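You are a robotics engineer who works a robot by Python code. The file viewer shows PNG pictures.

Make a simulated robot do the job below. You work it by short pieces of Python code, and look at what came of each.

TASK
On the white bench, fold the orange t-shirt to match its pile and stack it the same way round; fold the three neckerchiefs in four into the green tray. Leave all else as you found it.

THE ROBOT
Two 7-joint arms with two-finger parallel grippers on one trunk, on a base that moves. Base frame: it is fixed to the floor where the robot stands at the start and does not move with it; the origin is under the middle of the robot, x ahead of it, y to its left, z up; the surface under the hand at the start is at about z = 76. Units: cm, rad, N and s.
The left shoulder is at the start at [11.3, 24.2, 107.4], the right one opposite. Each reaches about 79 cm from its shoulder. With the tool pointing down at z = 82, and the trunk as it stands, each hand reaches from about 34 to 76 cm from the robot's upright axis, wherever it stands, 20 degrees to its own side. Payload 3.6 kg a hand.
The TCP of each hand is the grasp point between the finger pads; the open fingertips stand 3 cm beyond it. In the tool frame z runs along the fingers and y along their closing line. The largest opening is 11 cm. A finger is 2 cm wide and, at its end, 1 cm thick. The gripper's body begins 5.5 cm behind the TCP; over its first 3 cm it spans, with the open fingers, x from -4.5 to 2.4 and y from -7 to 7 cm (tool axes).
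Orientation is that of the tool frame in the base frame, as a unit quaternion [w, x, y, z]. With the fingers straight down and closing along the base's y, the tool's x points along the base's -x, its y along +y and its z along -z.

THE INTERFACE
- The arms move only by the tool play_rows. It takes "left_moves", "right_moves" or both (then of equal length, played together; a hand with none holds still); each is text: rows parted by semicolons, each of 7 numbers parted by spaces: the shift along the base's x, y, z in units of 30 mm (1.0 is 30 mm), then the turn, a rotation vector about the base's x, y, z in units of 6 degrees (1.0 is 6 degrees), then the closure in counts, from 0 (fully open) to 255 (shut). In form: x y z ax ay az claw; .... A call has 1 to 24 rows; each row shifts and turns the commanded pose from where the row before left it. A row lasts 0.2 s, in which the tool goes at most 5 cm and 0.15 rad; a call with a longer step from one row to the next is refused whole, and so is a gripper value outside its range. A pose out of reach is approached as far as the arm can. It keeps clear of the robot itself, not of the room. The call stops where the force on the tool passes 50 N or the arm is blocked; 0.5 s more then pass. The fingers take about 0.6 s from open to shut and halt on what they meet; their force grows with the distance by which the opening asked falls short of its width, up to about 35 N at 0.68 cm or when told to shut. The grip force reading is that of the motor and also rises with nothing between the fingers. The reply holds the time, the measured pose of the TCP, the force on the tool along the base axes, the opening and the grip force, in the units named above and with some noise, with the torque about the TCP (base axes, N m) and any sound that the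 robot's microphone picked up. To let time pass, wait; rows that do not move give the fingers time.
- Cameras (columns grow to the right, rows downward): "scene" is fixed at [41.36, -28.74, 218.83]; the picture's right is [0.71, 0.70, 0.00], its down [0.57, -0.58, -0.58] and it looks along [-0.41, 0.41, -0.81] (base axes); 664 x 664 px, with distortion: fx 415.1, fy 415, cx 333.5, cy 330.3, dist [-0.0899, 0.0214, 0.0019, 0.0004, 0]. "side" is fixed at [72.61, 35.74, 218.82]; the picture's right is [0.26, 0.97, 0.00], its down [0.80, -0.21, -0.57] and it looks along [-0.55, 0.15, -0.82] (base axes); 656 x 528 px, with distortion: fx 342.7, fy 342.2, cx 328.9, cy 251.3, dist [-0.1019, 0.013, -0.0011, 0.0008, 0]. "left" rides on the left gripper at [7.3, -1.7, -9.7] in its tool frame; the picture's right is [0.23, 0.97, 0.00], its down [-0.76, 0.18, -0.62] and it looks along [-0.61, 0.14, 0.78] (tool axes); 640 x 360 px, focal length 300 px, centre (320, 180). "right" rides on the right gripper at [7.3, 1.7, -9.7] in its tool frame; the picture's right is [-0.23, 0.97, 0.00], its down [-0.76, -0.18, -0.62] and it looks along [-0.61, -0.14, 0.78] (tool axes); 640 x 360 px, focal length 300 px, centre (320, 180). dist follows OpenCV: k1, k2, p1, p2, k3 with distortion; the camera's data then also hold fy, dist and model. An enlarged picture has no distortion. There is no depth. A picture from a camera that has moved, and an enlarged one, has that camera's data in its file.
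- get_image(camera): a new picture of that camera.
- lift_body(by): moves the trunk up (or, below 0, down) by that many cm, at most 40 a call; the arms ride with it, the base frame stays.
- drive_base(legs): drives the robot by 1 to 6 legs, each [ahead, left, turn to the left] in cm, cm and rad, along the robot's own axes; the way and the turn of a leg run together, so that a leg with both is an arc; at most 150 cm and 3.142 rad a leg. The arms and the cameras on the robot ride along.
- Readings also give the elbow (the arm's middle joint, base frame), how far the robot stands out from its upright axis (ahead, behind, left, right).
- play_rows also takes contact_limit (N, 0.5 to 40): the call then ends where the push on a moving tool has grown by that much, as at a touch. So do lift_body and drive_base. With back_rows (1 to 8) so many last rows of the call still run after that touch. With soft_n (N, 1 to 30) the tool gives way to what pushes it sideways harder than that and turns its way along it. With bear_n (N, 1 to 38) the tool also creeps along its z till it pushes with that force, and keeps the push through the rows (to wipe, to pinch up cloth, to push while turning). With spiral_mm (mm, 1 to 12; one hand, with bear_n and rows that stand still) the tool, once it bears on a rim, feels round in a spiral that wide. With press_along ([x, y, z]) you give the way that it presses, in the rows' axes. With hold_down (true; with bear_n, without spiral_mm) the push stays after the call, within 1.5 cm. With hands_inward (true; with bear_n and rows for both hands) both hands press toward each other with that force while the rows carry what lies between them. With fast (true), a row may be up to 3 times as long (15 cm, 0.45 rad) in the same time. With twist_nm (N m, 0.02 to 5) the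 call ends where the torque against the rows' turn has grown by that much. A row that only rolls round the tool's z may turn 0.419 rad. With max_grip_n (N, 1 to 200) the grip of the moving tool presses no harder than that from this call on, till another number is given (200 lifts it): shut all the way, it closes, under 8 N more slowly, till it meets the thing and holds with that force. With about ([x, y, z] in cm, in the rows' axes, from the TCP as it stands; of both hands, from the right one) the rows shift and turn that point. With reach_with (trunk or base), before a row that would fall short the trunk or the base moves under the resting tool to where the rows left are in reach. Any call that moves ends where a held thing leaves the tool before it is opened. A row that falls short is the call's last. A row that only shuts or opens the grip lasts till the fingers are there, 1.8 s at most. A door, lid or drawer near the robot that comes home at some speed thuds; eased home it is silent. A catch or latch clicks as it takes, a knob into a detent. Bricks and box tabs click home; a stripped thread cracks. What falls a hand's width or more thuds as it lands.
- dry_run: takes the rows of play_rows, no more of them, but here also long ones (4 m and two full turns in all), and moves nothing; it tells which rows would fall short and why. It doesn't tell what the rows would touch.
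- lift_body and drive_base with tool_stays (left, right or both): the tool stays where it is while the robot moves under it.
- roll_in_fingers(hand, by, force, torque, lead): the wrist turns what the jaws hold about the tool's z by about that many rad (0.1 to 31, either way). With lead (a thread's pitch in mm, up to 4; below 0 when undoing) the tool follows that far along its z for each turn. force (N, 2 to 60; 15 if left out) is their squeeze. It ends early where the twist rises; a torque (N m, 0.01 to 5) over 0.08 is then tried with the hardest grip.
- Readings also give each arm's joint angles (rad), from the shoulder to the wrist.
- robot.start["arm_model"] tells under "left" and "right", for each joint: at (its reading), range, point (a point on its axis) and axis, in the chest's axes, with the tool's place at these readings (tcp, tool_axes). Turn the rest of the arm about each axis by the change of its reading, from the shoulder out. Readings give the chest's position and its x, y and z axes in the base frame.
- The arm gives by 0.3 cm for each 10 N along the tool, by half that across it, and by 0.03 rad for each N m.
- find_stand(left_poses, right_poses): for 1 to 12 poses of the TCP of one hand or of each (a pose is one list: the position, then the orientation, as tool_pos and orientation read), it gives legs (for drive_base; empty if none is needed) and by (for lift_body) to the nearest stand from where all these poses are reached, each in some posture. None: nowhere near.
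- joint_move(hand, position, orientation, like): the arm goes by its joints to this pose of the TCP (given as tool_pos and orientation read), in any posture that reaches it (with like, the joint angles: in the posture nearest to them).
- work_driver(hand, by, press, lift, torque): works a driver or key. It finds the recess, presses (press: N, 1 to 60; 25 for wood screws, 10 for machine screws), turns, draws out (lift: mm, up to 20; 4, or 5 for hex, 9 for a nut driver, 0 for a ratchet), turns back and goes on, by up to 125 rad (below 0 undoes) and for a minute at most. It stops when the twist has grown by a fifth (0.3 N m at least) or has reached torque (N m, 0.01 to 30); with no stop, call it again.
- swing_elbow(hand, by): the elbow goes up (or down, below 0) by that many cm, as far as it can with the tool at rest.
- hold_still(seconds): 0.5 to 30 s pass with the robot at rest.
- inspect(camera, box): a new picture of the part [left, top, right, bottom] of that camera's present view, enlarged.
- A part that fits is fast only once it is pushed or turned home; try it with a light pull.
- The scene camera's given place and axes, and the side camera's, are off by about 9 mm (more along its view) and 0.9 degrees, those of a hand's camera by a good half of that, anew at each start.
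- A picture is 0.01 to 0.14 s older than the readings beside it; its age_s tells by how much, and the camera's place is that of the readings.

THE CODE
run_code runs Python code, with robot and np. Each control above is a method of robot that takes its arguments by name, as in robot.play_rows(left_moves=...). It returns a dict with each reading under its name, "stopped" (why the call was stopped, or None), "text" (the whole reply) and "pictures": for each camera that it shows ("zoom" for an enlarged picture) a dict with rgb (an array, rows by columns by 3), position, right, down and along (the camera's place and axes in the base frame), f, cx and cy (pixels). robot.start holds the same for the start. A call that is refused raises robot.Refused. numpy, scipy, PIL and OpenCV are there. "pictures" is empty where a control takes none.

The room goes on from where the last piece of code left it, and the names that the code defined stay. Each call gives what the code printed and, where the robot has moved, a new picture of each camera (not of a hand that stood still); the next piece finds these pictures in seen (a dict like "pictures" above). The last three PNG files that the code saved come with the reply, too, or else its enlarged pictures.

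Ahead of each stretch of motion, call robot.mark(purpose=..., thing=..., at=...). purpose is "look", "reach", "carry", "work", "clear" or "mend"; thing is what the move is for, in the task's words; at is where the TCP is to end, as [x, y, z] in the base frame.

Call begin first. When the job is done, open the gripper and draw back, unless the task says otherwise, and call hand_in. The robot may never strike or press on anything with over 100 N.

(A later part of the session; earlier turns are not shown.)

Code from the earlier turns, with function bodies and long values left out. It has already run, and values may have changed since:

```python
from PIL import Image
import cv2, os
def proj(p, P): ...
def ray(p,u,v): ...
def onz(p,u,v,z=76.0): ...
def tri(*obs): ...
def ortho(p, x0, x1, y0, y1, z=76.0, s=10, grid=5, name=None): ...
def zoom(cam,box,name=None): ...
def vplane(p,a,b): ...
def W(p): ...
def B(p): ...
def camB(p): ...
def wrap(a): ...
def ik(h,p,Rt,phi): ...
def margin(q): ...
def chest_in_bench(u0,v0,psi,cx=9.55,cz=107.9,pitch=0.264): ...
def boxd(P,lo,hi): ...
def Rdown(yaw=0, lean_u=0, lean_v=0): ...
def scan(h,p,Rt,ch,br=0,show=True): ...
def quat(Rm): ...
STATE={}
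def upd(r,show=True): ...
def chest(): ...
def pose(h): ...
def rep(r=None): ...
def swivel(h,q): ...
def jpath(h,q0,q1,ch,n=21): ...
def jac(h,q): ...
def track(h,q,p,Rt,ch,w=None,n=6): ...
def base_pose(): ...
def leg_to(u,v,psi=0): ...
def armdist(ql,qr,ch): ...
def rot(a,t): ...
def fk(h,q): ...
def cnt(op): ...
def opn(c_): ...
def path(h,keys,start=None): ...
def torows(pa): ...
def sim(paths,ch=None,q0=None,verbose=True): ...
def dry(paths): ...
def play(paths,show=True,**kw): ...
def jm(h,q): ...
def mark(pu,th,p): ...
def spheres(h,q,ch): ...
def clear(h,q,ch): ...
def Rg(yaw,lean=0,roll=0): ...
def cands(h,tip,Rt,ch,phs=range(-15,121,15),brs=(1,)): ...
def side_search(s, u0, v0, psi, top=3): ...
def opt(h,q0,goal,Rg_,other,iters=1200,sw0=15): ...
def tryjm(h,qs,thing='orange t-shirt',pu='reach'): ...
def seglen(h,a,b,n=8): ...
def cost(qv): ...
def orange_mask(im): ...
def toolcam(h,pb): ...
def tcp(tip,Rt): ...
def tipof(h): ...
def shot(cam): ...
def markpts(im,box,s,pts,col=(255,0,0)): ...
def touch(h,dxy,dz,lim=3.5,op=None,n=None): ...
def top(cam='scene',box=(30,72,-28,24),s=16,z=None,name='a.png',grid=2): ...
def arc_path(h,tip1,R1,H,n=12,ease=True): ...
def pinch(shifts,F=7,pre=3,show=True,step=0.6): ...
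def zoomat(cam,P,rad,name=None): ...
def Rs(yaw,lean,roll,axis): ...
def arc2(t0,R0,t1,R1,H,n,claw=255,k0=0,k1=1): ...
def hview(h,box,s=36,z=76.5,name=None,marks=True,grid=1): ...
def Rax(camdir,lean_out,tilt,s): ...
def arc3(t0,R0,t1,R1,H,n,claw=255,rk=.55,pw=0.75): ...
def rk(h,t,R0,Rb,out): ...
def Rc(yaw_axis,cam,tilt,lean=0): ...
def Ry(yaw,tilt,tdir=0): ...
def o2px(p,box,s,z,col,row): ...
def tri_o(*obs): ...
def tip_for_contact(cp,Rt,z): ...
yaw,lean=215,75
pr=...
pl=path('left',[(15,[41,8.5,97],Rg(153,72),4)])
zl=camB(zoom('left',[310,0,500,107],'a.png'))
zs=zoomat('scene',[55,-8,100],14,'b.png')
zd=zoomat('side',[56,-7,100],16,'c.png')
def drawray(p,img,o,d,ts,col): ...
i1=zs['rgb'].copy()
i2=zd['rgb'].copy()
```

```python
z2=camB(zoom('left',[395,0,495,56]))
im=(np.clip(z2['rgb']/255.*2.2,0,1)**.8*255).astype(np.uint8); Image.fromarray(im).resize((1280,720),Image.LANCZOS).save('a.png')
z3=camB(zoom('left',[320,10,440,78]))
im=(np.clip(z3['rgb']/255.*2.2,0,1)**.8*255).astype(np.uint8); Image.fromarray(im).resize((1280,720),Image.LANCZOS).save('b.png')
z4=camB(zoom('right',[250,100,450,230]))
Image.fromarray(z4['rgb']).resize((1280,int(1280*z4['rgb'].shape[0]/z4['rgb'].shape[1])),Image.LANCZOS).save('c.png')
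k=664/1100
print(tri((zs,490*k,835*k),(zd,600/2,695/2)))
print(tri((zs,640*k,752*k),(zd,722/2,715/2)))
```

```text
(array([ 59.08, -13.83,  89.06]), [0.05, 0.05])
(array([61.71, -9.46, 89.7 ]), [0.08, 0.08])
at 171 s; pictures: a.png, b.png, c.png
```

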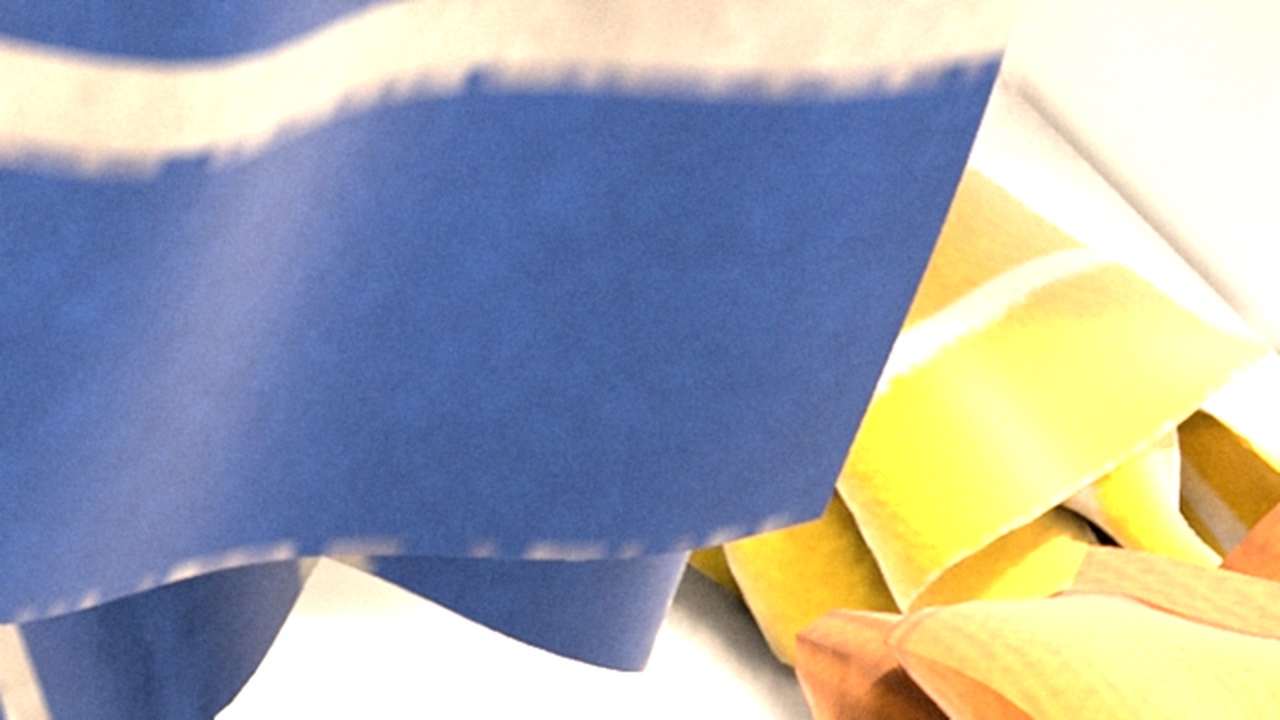

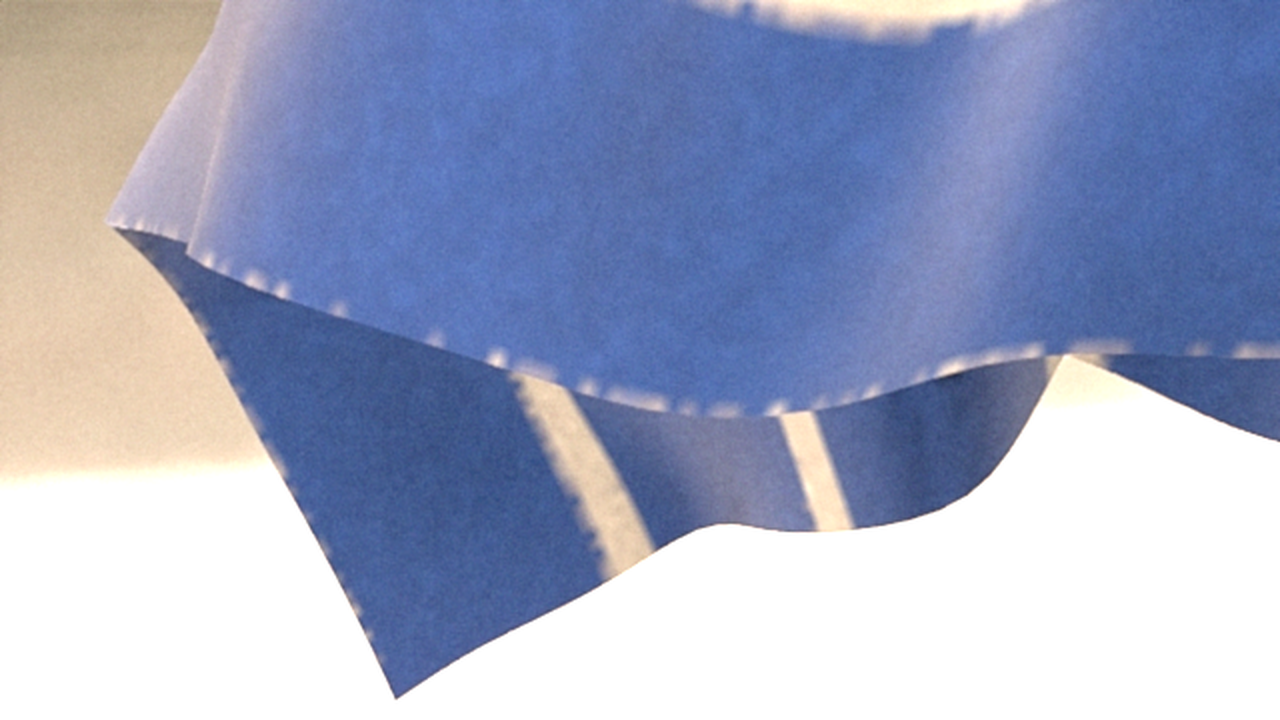

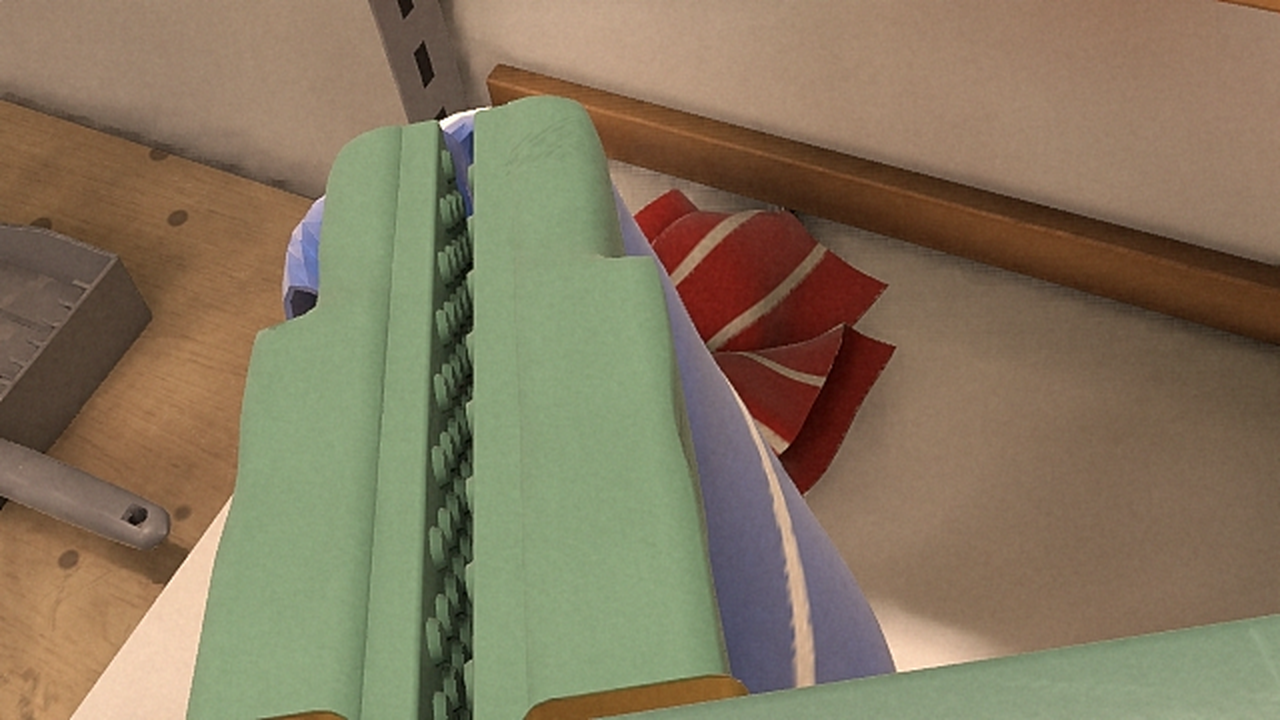

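```python
k2=camB(z2) if False else z2
oC,dC=ray(z2,822/2,518/2); oC2,dC2=ray(z2,1002/2,55/2)
print([ (oC+dC*t).round(1).tolist() for t in (28,30,32,34,36)], 'angle',np.degrees(np.arccos(dC@dC2)))
TIP0=tipof('right'); RR0=pose('right')[1]; ZC0=z2
C0=oC+dC*33
res=[]
for v in(-4,-9):
 for z in (115,119):
  for yr in (175,190):
   for yl in (165,180):
    for ll in (55,70):
        Rr=rot([0,0,1],np.radians(yr-215))@RR0; t=np.array([58.5,v,z]); C=t+rot([0,0,1],np.radians(yr-215))@(C0-TIP0)
        Rl=Rg(yl,ll); g=C+[0,0,1.0]+Rl[:,2]*2.2
        pr=path('right',[(9,tcp(t,Rr),Rr,None),(3,None,None,None)]); pl=path('left',[(9,tcp(g,Rl)-7*Rl[:,2],Rl,4.5),(3,tcp(g,Rl),None,None)])
        Q,w=sim({'left':pl,'right':pr},verbose=False)
        print(v,z,yr,yl,ll,{k:w[k][0] for k in['arms','l.torso','r.torso','l.jl','r.jl']},round(swivel('left',Q['left'])),round(swivel('right',Q['right'])))
```

```text
[[50.4, -7.7, 95.9], [51.5, -9.2, 95.1], [52.5, -10.7, 94.3], [53.6, -12.2, 93.5], [54.6, -13.8, 92.7]] angle 5.068298834880761
-4 115 175 165 55 {'arms': -0.41, 'l.torso': -5.75, 'r.torso': -4.32, 'l.jl': 0.06, 'r.jl': 0.03} -11 -4
-4 115 175 165 70 {'arms': 2.97, 'l.torso': -5.8, 'r.torso': -4.32, 'l.jl': 0.08, 'r.jl': 0.03} -17 -4
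-4 115 175 180 55 {'arms': -5.04, 'l.torso': -12.3, 'r.torso': -4.32, 'l.jl': 0.02, 'r.jl': 0.03} -31 -4
-4 115 175 180 70 {'arms': -2.32, 'l.torso': -12.3, 'r.torso': -4.32, 'l.jl': 0.01, 'r.jl': 0.03} -41 -4
-4 115 190 165 55 {'arms': 2.24, 'l.torso': -6.6, 'r.torso': -2.07, 'l.jl': 0.06, 'r.jl': 0.16} -13 -1
-4 115 190 165 70 {'arms': 5.68, 'l.torso': -6.86, 'r.torso': -2.07, 'l.jl': 0.08, 'r.jl': 0.16} -18 -1
-4 115 190 180 55 {'arms': -1.82, 'l.torso': -12.81, 'r.torso': -2.07, 'l.jl': -0.01, 'r.jl': 0.16} -32 -1
-4 115 190 180 70 {'arms': 0.44, 'l.torso': -12.55, 'r.torso': -2.07, 'l.jl': -0.02, 'r.jl': 0.16} -42 -1
-4 119 175 165 55 {'arms': -0.99, 'l.torso': -5.33, 'r.torso': -3.56, 'l.jl': -0.01, 'r.jl': -0.01} -9 -1
-4 119 175 165 70 {'arms': 1.83, 'l.torso': -5.63, 'r.torso': -3.56, 'l.jl': 0.05, 'r.jl': -0.01} -14 -1
-4 119 175 180 55 {'arms': -5.56, 'l.torso': -12.46, 'r.torso': -3.56, 'l.jl': 0.0, 'r.jl': -0.01} -27 -1
-4 119 175 180 70 {'arms': -3.14, 'l.torso': -12.3, 'r.torso': -3.56, 'l.jl': 0.04, 'r.jl': -0.01} -35 -1
-4 119 190 165 55 {'arms': 1.97, 'l.torso': -6.07, 'r.torso': -1.56, 'l.jl': 0.0, 'r.jl': 0.12} -11 2
-4 119 190 165 70 {'arms': 4.26, 'l.torso': -6.61, 'r.torso': -1.56, 'l.jl': 0.05, 'r.jl': 0.12} -15 2
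-4 119 190 180 55 {'arms': -2.43, 'l.torso': -12.9, 'r.torso': -1.56, 'l.jl': -0.03, 'r.jl': 0.12} -29 2
-4 119 190 180 70 {'arms': -0.38, 'l.torso': -12.3, 'r.torso': -1.56, 'l.jl': 0.01, 'r.jl': 0.12} -36 2
-9 115 175 165 55 {'arms': -1.25, 'l.torso': -9.33, 'r.torso': -2.9, 'l.jl': 0.07, 'r.jl': 0.12} -20 -3
-9 115 175 165 70 {'arms': 1.46, 'l.torso': -10.21, 'r.torso': -2.9, 'l.jl': 0.08, 'r.jl': 0.12} -26 -3
-9 115 175 180 55 {'arms': -6.14, 'l.torso': -12.9, 'r.torso': -2.9, 'l.jl': -0.1, 'r.jl': 0.12} -38 -3
-9 115 175 180 70 {'arms': -3.97, 'l.torso': -12.9, 'r.torso': -2.9, 'l.jl': -0.11, 'r.jl': 0.12} -48 -3
-9 115 190 165 55 {'arms': 1.8, 'l.torso': -9.84, 'r.torso': -0.52, 'l.jl': 0.07, 'r.jl': 0.24} -21 1
-9 115 190 165 70 {'arms': 4.37, 'l.torso': -11.35, 'r.torso': -0.52, 'l.jl': 0.08, 'r.jl': 0.24} -27 1
-9 115 190 180 55 {'arms': -2.75, 'l.torso': -12.9, 'r.torso': -0.52, 'l.jl': -0.13, 'r.jl': 0.24} -39 1
-9 115 190 180 70 {'arms': -0.81, 'l.torso': -12.9, 'r.torso': -0.52, 'l.jl': -0.14, 'r.jl': 0.24} -49 1
-9 119 175 165 55 {'arms': -1.85, 'l.torso': -9.41, 'r.torso': -2.19, 'l.jl': 0.02, 'r.jl': 0.09} -17 0
-9 119 175 165 70 {'arms': 0.3, 'l.torso': -10.15, 'r.torso': -2.19, 'l.jl': 0.06, 'r.jl': 0.09} -22 0
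-9 119 175 180 55 {'arms': -6.62, 'l.torso': -12.9, 'r.torso': -2.19, 'l.jl': -0.11, 'r.jl': 0.09} -34 0
-9 119 175 180 70 {'arms': -4.71, 'l.torso': -12.9, 'r.torso': -2.19, 'l.jl': -0.08, 'r.jl': 0.09} -42 0
-9 119 190 165 55 {'arms': 1.24, 'l.torso': -10.42, 'r.torso': -0.07, 'l.jl': 0.02, 'r.jl': 0.21} -18 3
-9 119 190 165 70 {'arms': 2.88, 'l.torso': -11.03, 'r.torso': -0.07, 'l.jl': 0.06, 'r.jl': 0.21} -23 3
-9 119 190 180 55 {'arms': -3.34, 'l.torso': -12.9, 'r.torso': -0.07, 'l.jl': -0.14, 'r.jl': 0.21} -35 3
-9 119 190 180 70 {'arms': -1.75, 'l.torso': -12.9, 'r.torso': -0.07, 'l.jl': -0.11, 'r.jl': 0.21} -42 3
at 171 s; pictures: none, as the robot has not moved
```

```python
ch=chest(); res=[]
import itertools,time
t0=time.time()
for (u,v),z,yr,lr,sr in itertools.product([(57,-6),(57,2)],[113,117],[140,155,170],[25,45,60],[0,25,45]):
    Rr=Rg(yr,lr,sr); t=np.array([u,v,z],float)
    cr=[c for c in cands('right',t,Rr,ch,phs=range(0,91,15)) if c[2]>2]
    if not cr: continue
    yy=Rr[:,1]; psi=np.degrees(np.arctan2(yy[0],-yy[1]))+180   # yaw of the closing axis
    C=t+rot([0,0,1],np.radians(psi-215))@(C0-TIP0); head=58+psi-215
    for yl,ll in itertools.product([145,160],[55,70]):
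        mis=head-(yl-180)
        if abs(mis)>35: continue
        Rl=Rg(yl,ll); g=C+[0,0,1.0]+Rl[:,2]*2.2
        cl=[c for c in cands('left',g,Rl,ch,phs=range(0,76,15)) if c[2]>2]
        best=None
        for a in cr:
            for b in cl:
                s=min(a[2],b[2],armdist(b[1],a[1],ch))
                if best is None or s>best[0]: best=(round(s,1),a[0],b[0],a[1],b[1])
        if best: res.append((best[0],(u,v,z),yr,lr,sr,round(psi),yl,ll,round(mis),best[1:]))
res.sort(key=lambda r:-r[0])
for r_ in res[:30]: print(r_)
print(time.time()-t0)
```

```text
(np.float64(8.7), (57, 2, 113), 170, 25, 45, 166, 160, 55, 29, (90, 45, array([ 1.79,  0.36, -1.6 ,  1.78,  1.5 , -1.  , -0.92]), array([ 0.5 ,  0.59, -1.03,  2.07,  0.28, -1.25, -1.88])))
(np.float64(8.7), (57, 2, 113), 170, 25, 45, 166, 160, 70, 29, (90, 60, array([ 1.79,  0.36, -1.6 ,  1.78,  1.5 , -1.  , -0.92]), array([ 0.67,  0.69, -1.39,  2.02, -0.24, -1.11, -1.38])))
(np.float64(8.6), (57, 2, 117), 170, 25, 45, 166, 160, 55, 29, (90, 45, array([ 1.85,  0.35, -1.56,  1.76,  1.62, -1.06, -0.95]), array([ 0.54,  0.59, -0.99,  2.17,  0.41, -1.39, -1.88])))
(np.float64(8.6), (57, 2, 117), 170, 25, 45, 166, 160, 70, 29, (90, 60, array([ 1.85,  0.35, -1.56,  1.76,  1.62, -1.06, -0.95]), array([ 0.7 ,  0.72, -1.35,  2.13, -0.1 , -1.19, -1.46])))
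(np.float64(8.1), (57, -6, 113), 170, 25, 25, 169, 160, 70, 32, (90, 45, array([ 1.85,  0.41, -1.56,  1.81,  1.77, -1.44, -1.  ]), array([ 0.67,  0.43, -1.4 ,  1.89, -0.19, -1.25, -1.43])))
(np.float64(8.0), (57, -6, 117), 170, 25, 25, 169, 160, 70, 32, (90, 45, array([ 1.91,  0.41, -1.52,  1.77,  1.88, -1.5 , -1.01]), array([ 0.7 ,  0.44, -1.36,  2.  , -0.06, -1.34, -1.49])))
(np.float64(8.0), (57, 2, 113), 155, 25, 45, 147, 160, 55, 10, (90, 30, array([ 1.81,  0.3 , -1.59,  1.71,  1.66, -1.14, -0.71]), array([ 0.25,  0.47, -0.7 ,  2.08,  0.32, -1.19, -2.24])))
(np.float64(8.0), (57, 2, 113), 155, 25, 45, 147, 160, 70, 10, (90, 30, array([ 1.81,  0.3 , -1.59,  1.71,  1.66, -1.14, -0.71]), array([ 0.15,  0.5 , -0.73,  2.03, -0.16, -0.79, -2.11])))
(np.float64(7.9), (57, -6, 113), 170, 25, 45, 166, 160, 55, 29, (45, 30, array([ 1.13,  0.37, -0.79,  1.93,  1.54, -1.74, -1.08]), array([ 0.51,  0.33, -1.07,  1.95,  0.21, -1.37, -1.87])))
(np.float64(7.9), (57, -6, 113), 170, 25, 45, 166, 160, 70, 29, (45, 45, array([ 1.13,  0.37, -0.79,  1.93,  1.54, -1.74, -1.08]), array([ 0.66,  0.44, -1.4 ,  1.9 , -0.19, -1.24, -1.43])))
(np.float64(7.9), (57, 2, 113), 170, 25, 25, 169, 160, 55, 32, (90, 30, array([ 1.84,  0.17, -1.56,  1.61,  1.75, -1.45, -0.94]), array([ 0.31,  0.46, -0.8 ,  2.07,  0.28, -1.23, -2.14])))
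(np.float64(7.9), (57, 2, 113), 170, 25, 25, 169, 160, 70, 32, (90, 30, array([ 1.84,  0.17, -1.56,  1.61,  1.75, -1.45, -0.94]), array([ 0.22,  0.5 , -0.83,  2.01, -0.21, -0.86, -1.99])))
(np.float64(7.8), (57, -6, 113), 170, 25, 25, 169, 160, 55, 32, (90, 30, array([ 1.85,  0.41, -1.56,  1.81,  1.77, -1.44, -1.  ]), array([ 0.52,  0.33, -1.08,  1.94,  0.21, -1.38, -1.86])))
(np.float64(7.8), (57, -6, 117), 170, 25, 25, 169, 160, 55, 32, (90, 30, array([ 1.91,  0.41, -1.52,  1.77,  1.88, -1.5 , -1.01]), array([ 0.55,  0.31, -1.04,  2.03,  0.33, -1.52, -1.87])))
(np.float64(7.8), (57, 2, 117), 155, 25, 45, 147, 160, 55, 10, (90, 45, array([ 1.88,  0.29, -1.54,  1.68,  1.77, -1.2 , -0.73]), array([ 0.48,  0.62, -0.91,  2.18,  0.42, -1.34, -1.95])))
(np.float64(7.8), (57, 2, 117), 155, 25, 45, 147, 160, 70, 10, (90, 60, array([ 1.88,  0.29, -1.54,  1.68,  1.77, -1.2 , -0.73]), array([ 0.62,  0.76, -1.25,  2.14, -0.11, -1.12, -1.53])))
(np.float64(7.8), (57, 2, 117), 170, 25, 25, 169, 160, 55, 32, (90, 45, array([ 1.91,  0.16, -1.52,  1.57,  1.85, -1.52, -0.95]), array([ 0.55,  0.59, -1.  ,  2.16,  0.4 , -1.39, -1.87])))
(np.float64(7.8), (57, 2, 117), 170, 25, 25, 169, 160, 70, 32, (90, 60, array([ 1.91,  0.16, -1.52,  1.57,  1.85, -1.52, -0.95]), array([ 0.71,  0.71, -1.36,  2.13, -0.09, -1.2 , -1.45])))
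(np.float64(7.6), (57, -6, 117), 170, 25, 45, 166, 160, 55, 29, (45, 30, array([ 1.23,  0.34, -0.76,  1.9 ,  1.64, -1.82, -1.01]), array([ 0.55,  0.32, -1.04,  2.04,  0.33, -1.52, -1.87])))
(np.float64(7.6), (57, -6, 117), 170, 25, 45, 166, 160, 70, 29, (45, 45, array([ 1.23,  0.34, -0.76,  1.9 ,  1.64, -1.82, -1.01]), array([ 0.69,  0.45, -1.35,  2.01, -0.07, -1.33, -1.5 ])))
(np.float64(7.3), (57, -6, 117), 140, 25, 45, 130, 145, 55, 8, (90, 30, array([ 1.9 ,  0.47, -1.54,  1.74,  1.97, -1.32, -0.62]), array([ 0.42,  0.4 , -0.77,  2.06,  0.59, -1.24, -2.45])))
(np.float64(7.3), (57, -6, 117), 140, 25, 45, 130, 145, 70, 8, (90, 45, array([ 1.9 ,  0.47, -1.54,  1.74,  1.97, -1.32, -0.62]), array([ 0.49,  0.58, -1.01,  2.03,  0.09, -0.79, -2.12])))
(np.float64(7.3), (57, -6, 117), 140, 25, 45, 130, 160, 55, -7, (90, 45, array([ 1.9 ,  0.47, -1.54,  1.74,  1.97, -1.32, -0.62]), array([ 0.69,  0.48, -1.16,  2.07,  0.4 , -1.47, -1.73])))
(np.float64(7.3), (57, -6, 117), 140, 25, 45, 130, 160, 70, -7, (90, 45, array([ 1.9 ,  0.47, -1.54,  1.74,  1.97, -1.32, -0.62]), array([ 0.61,  0.52, -1.23,  2.04, -0.08, -1.22, -1.61])))
(np.float64(7.3), (57, 2, 113), 140, 25, 45, 130, 160, 55, -7, (90, 30, array([ 1.83,  0.24, -1.57,  1.61,  1.82, -1.26, -0.53]), array([ 0.22,  0.46, -0.64,  2.08,  0.35, -1.17, -2.32])))
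(np.float64(7.3), (57, 2, 113), 140, 25, 45, 130, 160, 70, -7, (90, 30, array([ 1.83,  0.24, -1.57,  1.61,  1.82, -1.26, -0.53]), array([ 0.11,  0.49, -0.65,  2.02, -0.09, -0.74, -2.22])))
(np.float64(7.2), (57, -6, 113), 140, 25, 45, 130, 145, 55, 8, (90, 45, array([ 1.83,  0.48, -1.57,  1.78,  1.86, -1.26, -0.61]), array([ 0.56,  0.53, -1.04,  1.97,  0.44, -1.04, -2.23])))
(np.float64(7.2), (57, -6, 113), 140, 25, 45, 130, 145, 70, 8, (90, 60, array([ 1.83,  0.48, -1.57,  1.78,  1.86, -1.26, -0.61]), array([ 0.7 ,  0.64, -1.35,  1.92, -0.21, -0.75, -1.67])))
(np.float64(7.2), (57, -6, 113), 140, 25, 45, 130, 160, 55, -7, (90, 45, array([ 1.83,  0.48, -1.57,  1.78,  1.86, -1.26, -0.61]), array([ 0.65,  0.48, -1.2 ,  1.98,  0.28, -1.34, -1.73])))
(np.float64(7.2), (57, -6, 113), 140, 25, 45, 130, 160, 70, -7, (90, 45, array([ 1.83,  0.48, -1.57,  1.78,  1.86, -1.26, -0.61]), array([ 0.58,  0.51, -1.28,  1.93, -0.22, -1.12, -1.53])))
3.538468360900879
at 171 s; pictures: none, as the robot has not moved
```

```python
def minrot(a,b):
    a=a/np.linalg.norm(a); b=b/np.linalg.norm(b); ax=np.cross(a,b); s=np.linalg.norm(ax)
    return rot(ax/s,np.arctan2(s,a@b)) if s>1e-6 else np.eye(3)
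def dazim(R0,R1,d0):
    g=np.array([0,0,-1.]); H0=minrot(R0@d0,g)@R0; H1=minrot(R1@d0,g)@R1; M=H1@H0.T; return np.degrees(np.arctan2(M[1,0],M[0,0]))
for yr,lr,sr in [(170,25,45),(160,25,40),(160,30,30),(165,40,35),(150,30,40)]:
    Rr=Rg(yr,lr,sr); t=np.array([57,-3,117.])
    da=[round(dazim(RR0,Rr,np.array([np.sin(a),0,np.cos(a)]))) for a in(-.7,0,.5)]
    C=t+rot([0,0,1],np.radians(da[1]))@(C0-TIP0); Rl=Rg(153,66); g=C+[0,0,1.0]+Rl[:,2]*2.2
    pr=path('right',[(12,tcp(t,Rr),Rr,None),(3,None,None,None)]); pl=path('left',[(12,tcp(g,Rl)-8*Rl[:,2],Rl,4.5),(3,tcp(g,Rl),None,None)])
    print(yr,lr,sr,da,C); Q,w=sim({'left':pl,'right':pr})
```

```text
170 25 45 [-39, -55, -68] [51.79 -2.65 93.98]
sim 15 rows {'l.torso': (3.24, 12), 'l.jl': (0.04, 5), 'r.torso': (-4.45, 12), 'r.jl': (-0.38, 15)}
    left [ 0.13  0.22 -0.6   2.09  0.22 -1.   -2.61] sw 9
    right [ 0.91 -0.78  0.15  1.85  1.03 -2.78 -1.43] sw -40
160 25 40 [-50, -63, -74] [51.89 -1.92 93.98]
sim 15 rows {'l.torso': (3.71, 9), 'l.jl': (0.04, 6), 'r.torso': (-5.17, 12), 'r.jl': (-0.49, 15)}
    left [ 0.13  0.24 -0.59  2.09  0.24 -0.99 -2.61] sw 11
    right [ 0.99 -0.9   0.24  1.77  0.72 -2.76 -1.43] sw -46
160 30 30 [-52, -63, -70] [51.89 -1.92 93.98]
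sim 15 rows {'l.torso': (3.71, 9), 'l.jl': (0.04, 6), 'r.torso': (-5.56, 15), 'r.jl': (-0.49, 12)}
    left [ 0.13  0.24 -0.59  2.09  0.24 -0.99 -2.61] sw 11
    right [ 0.94 -0.89  0.06  1.73  0.46 -2.64 -1.54] sw -40
165 40 35 [-50, -62, -72] [51.87 -2.01 93.98]
sim 15 rows {'l.torso': (3.66, 9), 'l.jl': (0.04, 6), 'r.torso': (-6.1, 15), 'r.jl': (-0.39, 15)}
    left [ 0.13  0.24 -0.59  2.09  0.24 -0.99 -2.61] sw 11
    right [ 0.76 -0.79 -0.16  1.89  0.4  -2.41 -1.65] sw -33
150 30 40 [-62, -74, -83] [52.19 -0.97 93.98]
sim 15 rows {'l.torso': (4.3, 9), 'l.jl': (0.04, 6), 'r.torso': (-5.83, 15), 'r.jl': (-0.54, 12)}
    left [ 0.14  0.28 -0.58  2.1   0.27 -0.98 -2.6 ] sw 14
    right [ 0.99 -0.94  0.19  1.74  0.46 -2.62 -1.4 ] sw -46
at 171 s; pictures: none, as the robot has not moved
```

```python
Rr=Rg(162,30,38); t=np.array([57,-3,117.]); qr0=np.array(STATE['right_joint angles']); ql0=np.array(STATE['left_joint angles'])
for c_ in cands('right',t,Rr,ch,phs=range(30,91,10)):
    q=c_[1]; c,A=ch; tips=[];w={}
    for s in np.linspace(0,1,11):
        qq=qr0+(q-qr0)*s; p_,R_,_,_=fk('right',qq); tips.append(c+A@(p_+3*R_[:,2]))
        for k,v in {**clear('right',qq,ch),'arms':armdist(ql0,qq,ch)}.items(): w[k]=min(w.get(k,99),round(v,1))
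    print(c_[0],q,w,tips[5].round(1))
print(dazim(RR0,Rr,np.array([0,0,1.])))
```

```text
30 [ 1.18  0.02 -0.66  1.82  1.6  -2.38 -0.67] {'post': np.float64(23.9), 'rackshelf': np.float64(23.7), 'wall': np.float64(19.8), 'shelf': np.float64(14.8), 'table': np.float64(17.4), 'torso': np.float64(3.5), 'camarm': np.float64(4.4), 'arms': np.float64(23.1)} [ 56.4  -2.8 115.8]
40 [ 1.27  0.12 -0.78  1.82  1.62 -2.21 -0.68] {'post': np.float64(23.5), 'rackshelf': np.float64(23.4), 'wall': np.float64(17.4), 'shelf': np.float64(15.0), 'table': np.float64(17.4), 'torso': np.float64(3.5), 'camarm': np.float64(4.3), 'arms': np.float64(22.8)} [ 56.   -1.9 116.3]
50 [ 1.37  0.21 -0.91  1.82  1.63 -2.03 -0.69] {'post': np.float64(22.9), 'rackshelf': np.float64(22.9), 'wall': np.float64(14.9), 'shelf': np.float64(15.3), 'table': np.float64(17.4), 'torso': np.float64(3.5), 'camarm': np.float64(4.4), 'arms': np.float64(22.3)} [ 55.4  -0.8 116.8]
60 [ 1.48  0.28 -1.05  1.82  1.64 -1.86 -0.7 ] {'post': np.float64(22.0), 'rackshelf': np.float64(22.0), 'wall': np.float64(12.9), 'shelf': np.float64(15.7), 'table': np.float64(17.4), 'torso': np.float64(3.5), 'camarm': np.float64(4.6), 'arms': np.float64(21.6)} [ 54.6   0.6 117.4]
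70 [ 1.61  0.34 -1.21  1.82  1.66 -1.69 -0.71] {'post': np.float64(21.0), 'rackshelf': np.float64(21.0), 'wall': np.float64(11.3), 'shelf': np.float64(16.0), 'table': np.float64(17.4), 'torso': np.float64(3.5), 'camarm': np.float64(4.8), 'arms': np.float64(20.8)} [ 53.5   2.1 117.8]
80 [ 1.75  0.38 -1.37  1.82  1.68 -1.52 -0.73] {'post': np.float64(19.8), 'rackshelf': np.float64(19.8), 'wall': np.float64(10.3), 'shelf': np.float64(16.0), 'table': np.float64(17.4), 'torso': np.float64(3.5), 'camarm': np.float64(5.2), 'arms': np.float64(19.6)} [ 52.1   3.9 118.2]
90 [ 1.89  0.39 -1.53  1.82  1.7  -1.35 -0.75] {'post': np.float64(18.5), 'rackshelf': np.float64(18.5), 'wall': np.float64(9.9), 'shelf': np.float64(16.0), 'table': np.float64(17.4), 'torso': np.float64(3.5), 'camarm': np.float64(5.6), 'arms': np.float64(18.3)} [ 50.3   5.8 118.4]
-62.76325049301805
at 171 s; pictures: none, as the robot has not moved
```

```python
q=[c_ for c_ in cands('right',t,Rr,ch,phs=[60])][0][1]
r=tryjm('right',[q],thing='blue neckerchief',pu='carry')
upd(robot.hold_still(seconds=1.0),False)
L1=shot('left'); 
zl=camB(zoom('left',[220,0,480,146],'a.png'))
zs=zoomat('scene',[56,-3,100],15,'b.png'); zd=zoomat('side',[56,-3,100],16,'c.png')
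```

```text
l tcp [41.01  8.56 96.93] z [ 0.85 -0.43 -0.31] y [-0.45 -0.89  0.  ] open 4.1 grip 0.0 F [ 0.39  0.55 -1.  ] 
    q [-0.35  0.59 -0.35  2.44  0.15 -0.64 -2.6 ] elb [  2.  34. 100.] torso 5.2
r tcp [ 55.46  -4.32 119.35] z [ 0.48  0.41 -0.78] y [-0.31 -0.75 -0.58] open 0.16 grip 35.2 F [ 0.64  0.2  -0.4 ] 
    q [ 1.51  0.29 -1.08  1.82  1.65 -1.84 -0.69] elb [ 41. -38. 121.] camarm 4.6
accepted [ 1.48  0.28 -1.05  1.82  1.64 -1.86 -0.7 ] 173.7
at 177 s; pictures: scene, right, side, a.png, b.png, c.png
```

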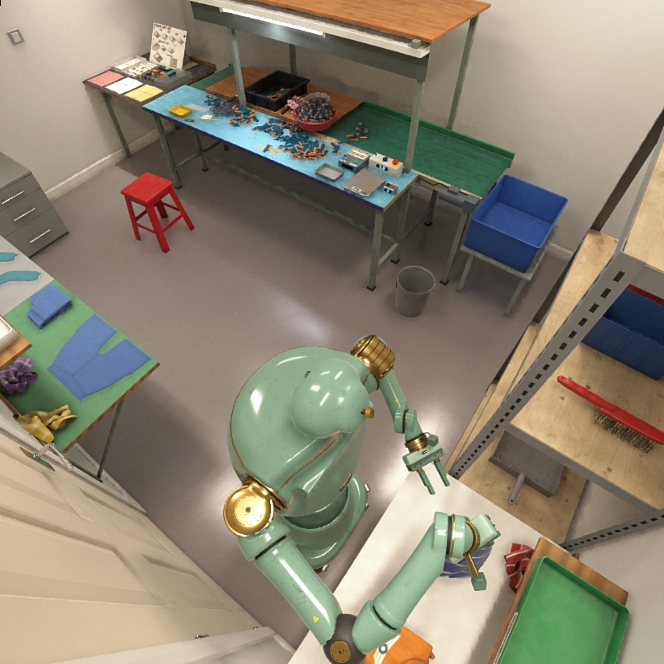

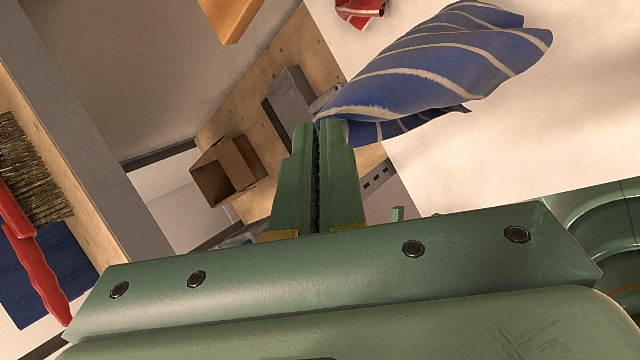

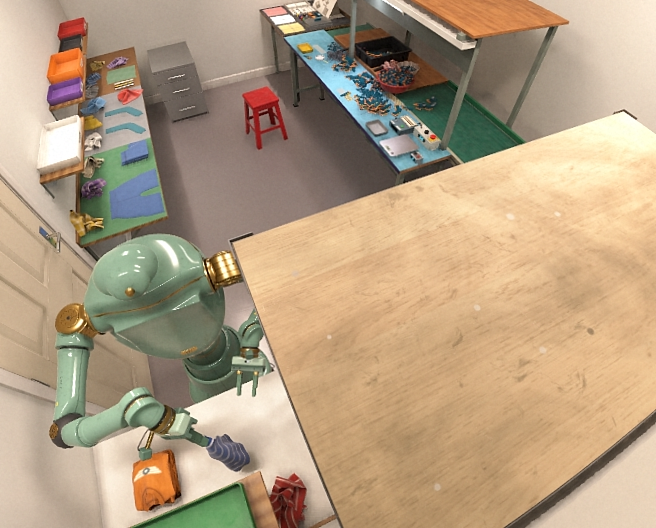

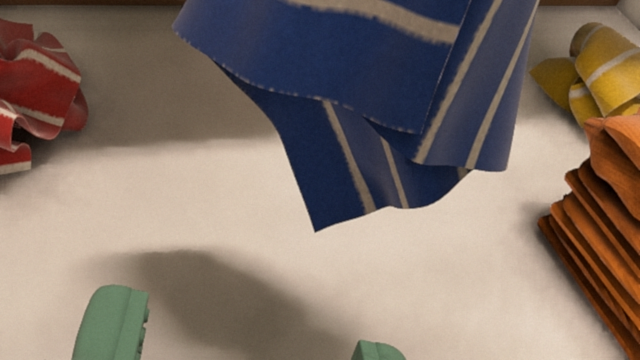

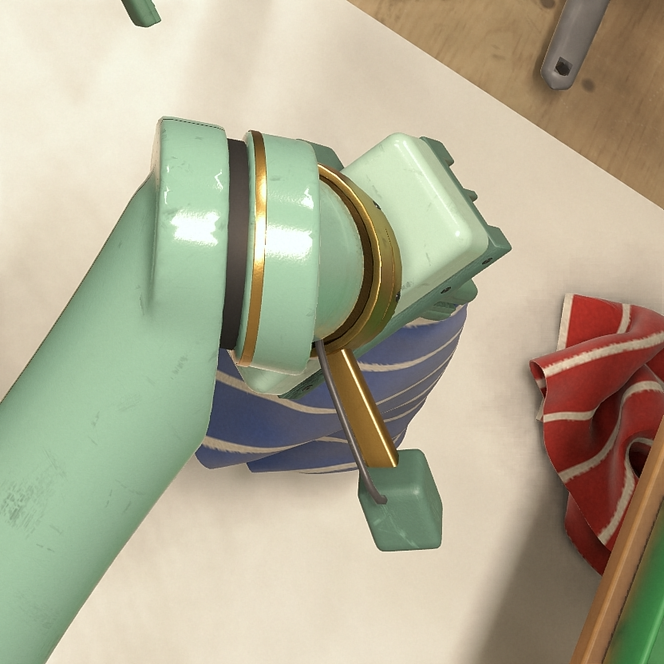

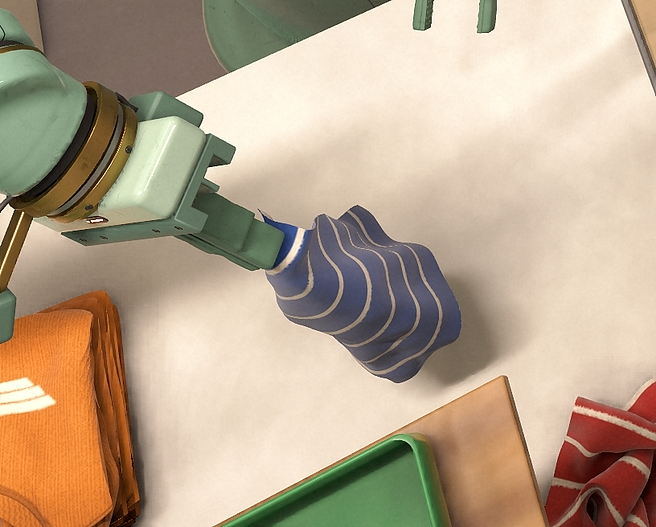

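```python
zr=camB(zoom('right',[380,0,580,130])); print(zr['rgb'].shape)
Image.fromarray((np.clip(zr['rgb']/255.*1.3,0,1)**.8*255).astype(np.uint8)).resize((zr['rgb'].shape[1]*2,zr['rgb'].shape[0]*2),Image.LANCZOS).save('a.png')
Image.fromarray((np.clip(zl['rgb']/255.*1.8,0,1)**.8*255).astype(np.uint8)).resize((1280,720),Image.LANCZOS).save('b.png')
R1=shot('right')
print(tri((zl,420,133),(zd,357,205)),tri((zl,420,133),(R1,472,111)),tri((R1,472,111),(zd,357,205)))
```

```text
(360, 640, 3)
(array([52.06, -2.66, 93.82]), [0.38, 0.38]) (array([51.89, -2.29, 94.26]), [0.5, 0.5]) (array([52.4 , -2.13, 94.76]), [0.08, 0.08])
at 177 s; pictures: a.png, b.png
```

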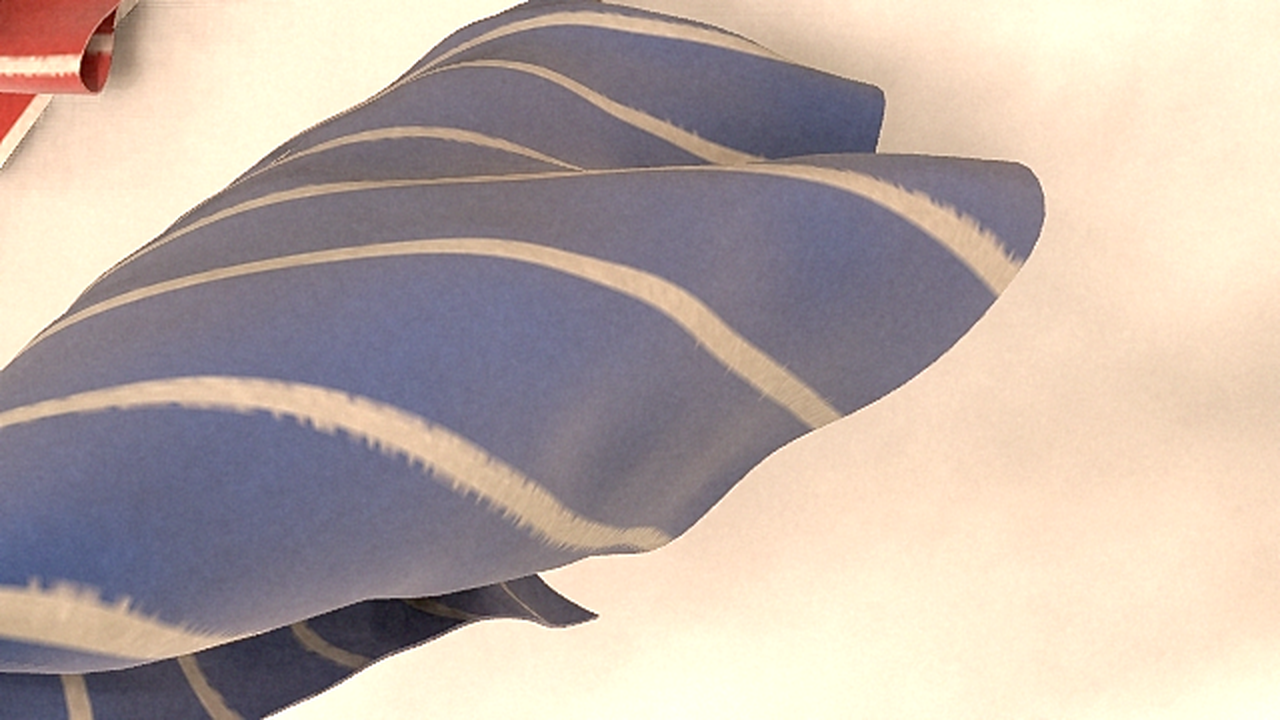

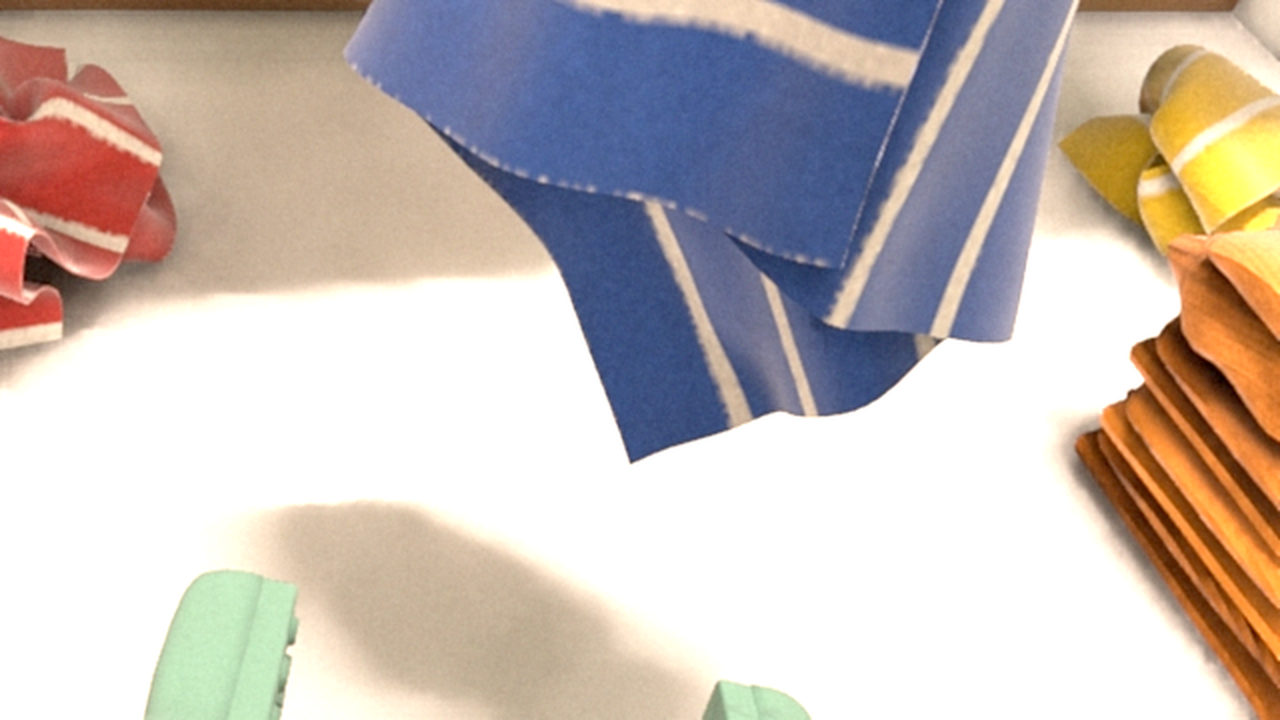

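```python
print('corner',tri((zl,843/2,267/2),(zr,598/2,616/2)))
print('stripe7 on B',tri((zl,915/2,68/2),(zr,545/2,624/2)))
print('A flap stripe2',tri((zl,836/2,326/2),(zr,668/2,541/2)))
print('A flap stripe3',tri((zl,940/2,335/2),(zr,830/2,422/2)))
print('C edge',tri((zl,700/2,215/2),(zr,537/2,575/2)))
for px,z_ in[((843,267),94.2),((700,215),94),((560,185),93.5),((430,120),93),((345,55),92.5)]:
    print(onz(zl,px[0]/2,px[1]/2,z_))
for px in[(357,205),(375,222),(392,240),(415,243),(432,255)]: print([onz(zd,*px,z_).round(1) for z_ in(94,92)])
```

```text
corner (array([51.85, -2.32, 94.27]), [0.5, 0.5])
stripe7 on B (array([52.45, -2.49, 97.12]), [0.52, 0.52])
A flap stripe2 (array([52.42, -3.4 , 92.6 ]), [0.47, 0.47])
A flap stripe3 (array([52.94, -6.35, 91.8 ]), [0.59, 0.59])
C edge (array([53.4 , -1.16, 93.83]), [0.04, 0.04])
[51.48 -2.65 94.2 ]
[53.2  -0.96 94.  ]
[54.82  0.7  93.5 ]
[57.42  1.88 93.  ]
[60.19  2.35 92.5 ]
[array([52.3, -2.3, 94. ]), array([51.9, -2.7, 92. ])]
[array([54. , -1.3, 94. ]), array([53.6, -1.7, 92. ])]
[array([55.7, -0.5, 94. ]), array([55.4, -0.9, 92. ])]
[array([56.6,  1.1, 94. ]), array([56.3,  0.7, 92. ])]
[array([57.9,  2. , 94. ]), array([57.6,  1.7, 92. ])]
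at 177 s; pictures: none, as the robot has not moved
```

```python
TIP1=tipof('right'); RR1=pose('right')[1]; C1=np.array([51.7,-2.6,94.2]); ch=chest()
dpsi=-42; Rz=rot([0,0,1],np.radians(dpsi)); t=np.array([57,-2,117.]); Rr=Rz@RR1; C=t+Rz@(C1-TIP1); print(C)
qr0=np.array(STATE['right_joint angles']); ql0=np.array(STATE['left_joint angles'])
for c_ in cands('right',t,Rr,ch,phs=range(50,101,10)): print(c_[0],c_[1],round(c_[2],1),c_[3],jpath('right',qr0,c_[1],ch))
Rl=Rg(172,72); g=C+[0,0,1.0]-Rl[:,2]*4.5
for c_ in cands('left',g,Rl,ch,phs=range(30,71,10)): print(c_[0],c_[1],round(c_[2],1),c_[3],jpath('left',ql0,c_[1],ch))
pr=path('right',[(7,tcp(t,Rr),Rr,None)]); Q,w=sim({'right':pr})
```

```text
[53.47  1.82 94.18]
60 [ 1.53 -0.01 -1.13  1.67  1.77 -2.58  0.44] 1.1 camarm (np.float64(1.0), np.float64(118.4), {'post': 19.0, 'rackshelf': 19.0, 'wall': 12.6, 'shelf': 16.3, 'table': 39.6, 'torso': 7.5, 'camarm': -0.9})
70 [ 1.65  0.04 -1.25  1.67  1.77 -2.38  0.39] 1.4 camarm (np.float64(0.8), np.float64(118.6), {'post': 19.0, 'rackshelf': 19.0, 'wall': 12.6, 'shelf': 16.5, 'table': 39.6, 'torso': 8.2, 'camarm': -0.6})
80 [ 1.77  0.07 -1.38  1.67  1.78 -2.2   0.35] 2.1 camarm (np.float64(0.6), np.float64(118.8), {'post': 19.0, 'rackshelf': 19.0, 'wall': 12.6, 'shelf': 16.7, 'table': 39.6, 'torso': 8.7, 'camarm': 0.1})
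90 [ 1.89  0.08 -1.51  1.67  1.79 -2.02  0.31] 3.1 camarm (np.float64(0.6), np.float64(118.9), {'post': 19.0, 'rackshelf': 19.0, 'wall': 12.6, 'shelf': 16.7, 'table': 39.6, 'torso': 9.0, 'camarm': 1.1})
100 [ 2.02  0.08 -1.65  1.67  1.82 -1.84  0.27] 4.2 camarm (np.float64(1.3), np.float64(118.9), {'post': 19.0, 'rackshelf': 19.0, 'wall': 12.6, 'shelf': 16.7, 'table': 39.6, 'torso': 9.2, 'camarm': 2.2})
30 [ 0.32  0.57 -1.08  2.29 -0.21 -1.47 -1.58] 2.4 torso (np.float64(2.2), np.float64(95.4), {'post': 7.5, 'rackshelf': 16.8, 'wall': 52.4, 'shelf': 26.4, 'table': 17.7, 'torso': 2.4, 'camarm': 7.7})
40 [ 0.49  0.63 -1.25  2.29 -0.14 -1.59 -1.39] 2.4 torso (np.float64(2.8), np.float64(95.4), {'post': 7.5, 'rackshelf': 16.8, 'wall': 52.4, 'shelf': 26.4, 'table': 17.9, 'torso': 2.4, 'camarm': 7.0})
50 [ 0.68  0.66 -1.45  2.29 -0.06 -1.71 -1.2 ] 2.4 torso (np.float64(3.8), np.float64(95.5), {'post': 7.5, 'rackshelf': 16.8, 'wall': 52.0, 'shelf': 26.4, 'table': 18.2, 'torso': 2.2, 'camarm': 6.3})
60 [ 0.87  0.66 -1.65  2.29  0.04 -1.83 -1.01] 2.4 torso (np.float64(5.2), np.float64(95.6), {'post': 7.5, 'rackshelf': 16.8, 'wall': 50.9, 'shelf': 26.4, 'table': 18.3, 'torso': 1.8, 'camarm': 5.6})
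70 [ 1.06  0.63 -1.85  2.29  0.16 -1.94 -0.81] 2.4 torso (np.float64(7.1), np.float64(95.5), {'post': 6.6, 'rackshelf': 12.3, 'wall': 49.4, 'shelf': 26.4, 'table': 18.3, 'torso': 1.3, 'camarm': 4.9})
sim 7 rows {'r.camarm': (0.25, 7)}
    right [ 1.79  0.07 -1.4   1.67  1.78 -2.17  0.34] sw 81
at 177 s; pictures: none, as the robot has not moved
```

```python
for yr,lr,sr in itertools.product([115,130],[10,25],[35,50]):
    Rr=Rg(yr,lr,sr)
    for t in([57,-2,117.],[57,2,114.]):
        out=[(c_[0],round(c_[2],1),c_[3],c_[1][6].round(2)) for c_ in cands('right',np.array(t),Rr,ch,phs=[60,75,90])]
        print(yr,lr,sr,t,round(dazim(RR1,Rr,np.array([0,0,1.]))),round(dazim(RR1,Rr,np.array([.5,0,.87]))),(-Rr[2]).round(2),out)
```

```text
115 10 35 [57, -2, 117.0] -39 -32 [0.37 0.24 0.9 ] [(60, np.float64(4.9), 'camarm', np.float64(-0.17)), (75, np.float64(5.6), 'camarm', np.float64(-0.29)), (90, np.float64(6.4), 'camarm', np.float64(-0.42))]
115 10 35 [57, 2, 114.0] -39 -32 [0.37 0.24 0.9 ] [(60, np.float64(5.1), 'camarm', np.float64(-0.21)), (75, np.float64(5.8), 'camarm', np.float64(-0.31)), (90, np.float64(6.6), 'camarm', np.float64(-0.42))]
115 10 50 [57, -2, 117.0] -39 -34 [0.57 0.32 0.75] [(60, np.float64(6.0), 'camarm', np.float64(-0.36)), (75, np.float64(6.8), 'camarm', np.float64(-0.47)), (90, np.float64(7.7), 'camarm', np.float64(-0.61))]
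115 10 50 [57, 2, 114.0] -39 -34 [0.57 0.32 0.75] [(60, np.float64(6.3), 'camarm', np.float64(-0.38)), (75, np.float64(7.1), 'camarm', np.float64(-0.47)), (90, np.float64(7.9), 'camarm', np.float64(-0.6))]
115 25 35 [57, -2, 117.0] -40 -34 [0.12 0.24 0.96] [(60, np.float64(3.1), 'camarm', np.float64(0.07)), (75, np.float64(4.3), 'camarm', np.float64(-0.05)), (90, np.float64(5.3), 'camarm', np.float64(-0.18))]
115 25 35 [57, 2, 114.0] -40 -34 [0.12 0.24 0.96] [(60, np.float64(3.6), 'camarm', np.float64(0.01)), (75, np.float64(4.7), 'camarm', np.float64(-0.08)), (90, np.float64(5.4), 'camarm', np.float64(-0.18))]
115 25 50 [57, -2, 117.0] -42 -36 [0.36 0.32 0.88] [(60, np.float64(4.8), 'camarm', np.float64(-0.09)), (75, np.float64(5.6), 'camarm', np.float64(-0.19)), (90, np.float64(6.5), 'camarm', np.float64(-0.31))]
115 25 50 [57, 2, 114.0] -42 -36 [0.36 0.32 0.88] [(60, np.float64(5.0), 'camarm', np.float64(-0.12)), (75, np.float64(5.8), 'camarm', np.float64(-0.19)), (90, np.float64(6.6), 'camarm', np.float64(-0.29))]
130 10 35 [57, -2, 117.0] -24 -20 [0.29 0.37 0.88] [(60, np.float64(5.6), 'camarm', np.float64(-0.43)), (75, np.float64(6.3), 'camarm', np.float64(-0.54)), (90, np.float64(7.1), 'camarm', np.float64(-0.66))]
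130 10 35 [57, 2, 114.0] -24 -20 [0.29 0.37 0.88] [(60, np.float64(5.9), 'camarm', np.float64(-0.46)), (75, np.float64(6.5), 'camarm', np.float64(-0.55)), (90, np.float64(7.3), 'camarm', np.float64(-0.65))]
130 10 50 [57, -2, 117.0] -25 -23 [0.47 0.49 0.73] [(60, np.float64(6.7), 'camarm', np.float64(-0.61)), (75, np.float64(7.5), 'camarm', np.float64(-0.71)), (90, np.float64(8.3), 'camarm', np.float64(-0.85))]
130 10 50 [57, 2, 114.0] -25 -23 [0.47 0.49 0.73] [(60, np.float64(6.9), 'camarm', np.float64(-0.62)), (75, np.float64(7.7), 'camarm', np.float64(-0.71)), (90, np.float64(8.4), 'shelf', np.float64(-0.82))]
130 25 35 [57, -2, 117.0] -27 -23 [0.05 0.37 0.93] [(60, np.float64(4.6), 'camarm', np.float64(-0.17)), (75, np.float64(5.2), 'camarm', np.float64(-0.27)), (90, np.float64(6.0), 'camarm', np.float64(-0.37))]
130 25 35 [57, 2, 114.0] -27 -23 [0.05 0.37 0.93] [(60, np.float64(4.8), 'camarm', np.float64(-0.21)), (75, np.float64(5.4), 'camarm', np.float64(-0.28)), (90, np.float64(6.1), 'camarm', np.float64(-0.36))]
130 25 50 [57, -2, 117.0] -29 -27 [0.26 0.49 0.83] [(60, np.float64(5.5), 'camarm', np.float64(-0.31)), (75, np.float64(6.2), 'camarm', np.float64(-0.38)), (90, np.float64(7.1), 'camarm', np.float64(-0.47))]
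130 25 50 [57, 2, 114.0] -29 -27 [0.26 0.49 0.83] [(60, np.float64(5.7), 'camarm', np.float64(-0.32)), (75, np.float64(6.4), 'camarm', np.float64(-0.37)), (90, np.float64(7.2), 'camarm', np.float64(-0.44))]
at 177 s; pictures: none, as the robot has not moved
```

```python
Rr=Rg(118,15,38); t=np.array([57,0,116.])
q=cands('right',t,Rr,ch,phs=[68])[0][1]; print(jpath('right',qr0,q,ch))
r=tryjm('right',[q],thing='blue neckerchief',pu='carry')
upd(robot.hold_still(seconds=1.0),False)
def bright(p,g=1.6,name='a.png',k=2):
    im=Image.fromarray((np.clip(p['rgb']/255.*g,0,1)**.8*255).astype(np.uint8)); im.resize((im.width*k,im.height*k),Image.LANCZOS).save(name)
zl=camB(zoom('left',[160,0,420,146])); bright(zl,1.7,'a.png')
zd=zoomat('side',[56,0,100],14,'c.png')
```

```text
(np.float64(0.6), np.float64(118.4), {'post': 23.0, 'rackshelf': 22.4, 'wall': 12.6, 'shelf': 12.4, 'table': 39.6, 'torso': 10.0, 'camarm': 3.3})
l tcp [41.    8.56 96.9 ] z [ 0.85 -0.43 -0.31] y [-0.45 -0.89  0.  ] open 4.1 grip 0.0 F [ 0.26  0.36 -0.8 ] 
    q [-0.35  0.59 -0.35  2.44  0.15 -0.64 -2.6 ] elb [  2.  34. 100.] torso 5.2
r tcp [ 56.55  -1.24 118.71] z [ 0.12  0.41 -0.9 ] y [-0.88 -0.37 -0.29] open 0.16 grip 35.1 F [ 0.2  -0.03 -0.1 ] 
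    q [ 1.67  0.16 -1.2   1.39  2.09 -1.8  -0.24] elb [ 42. -33. 126.] camarm 3.3
accepted [ 1.66  0.16 -1.19  1.39  2.09 -1.81 -0.24] 178.3
at 181 s; pictures: scene, right, side, a.png, c.png
```

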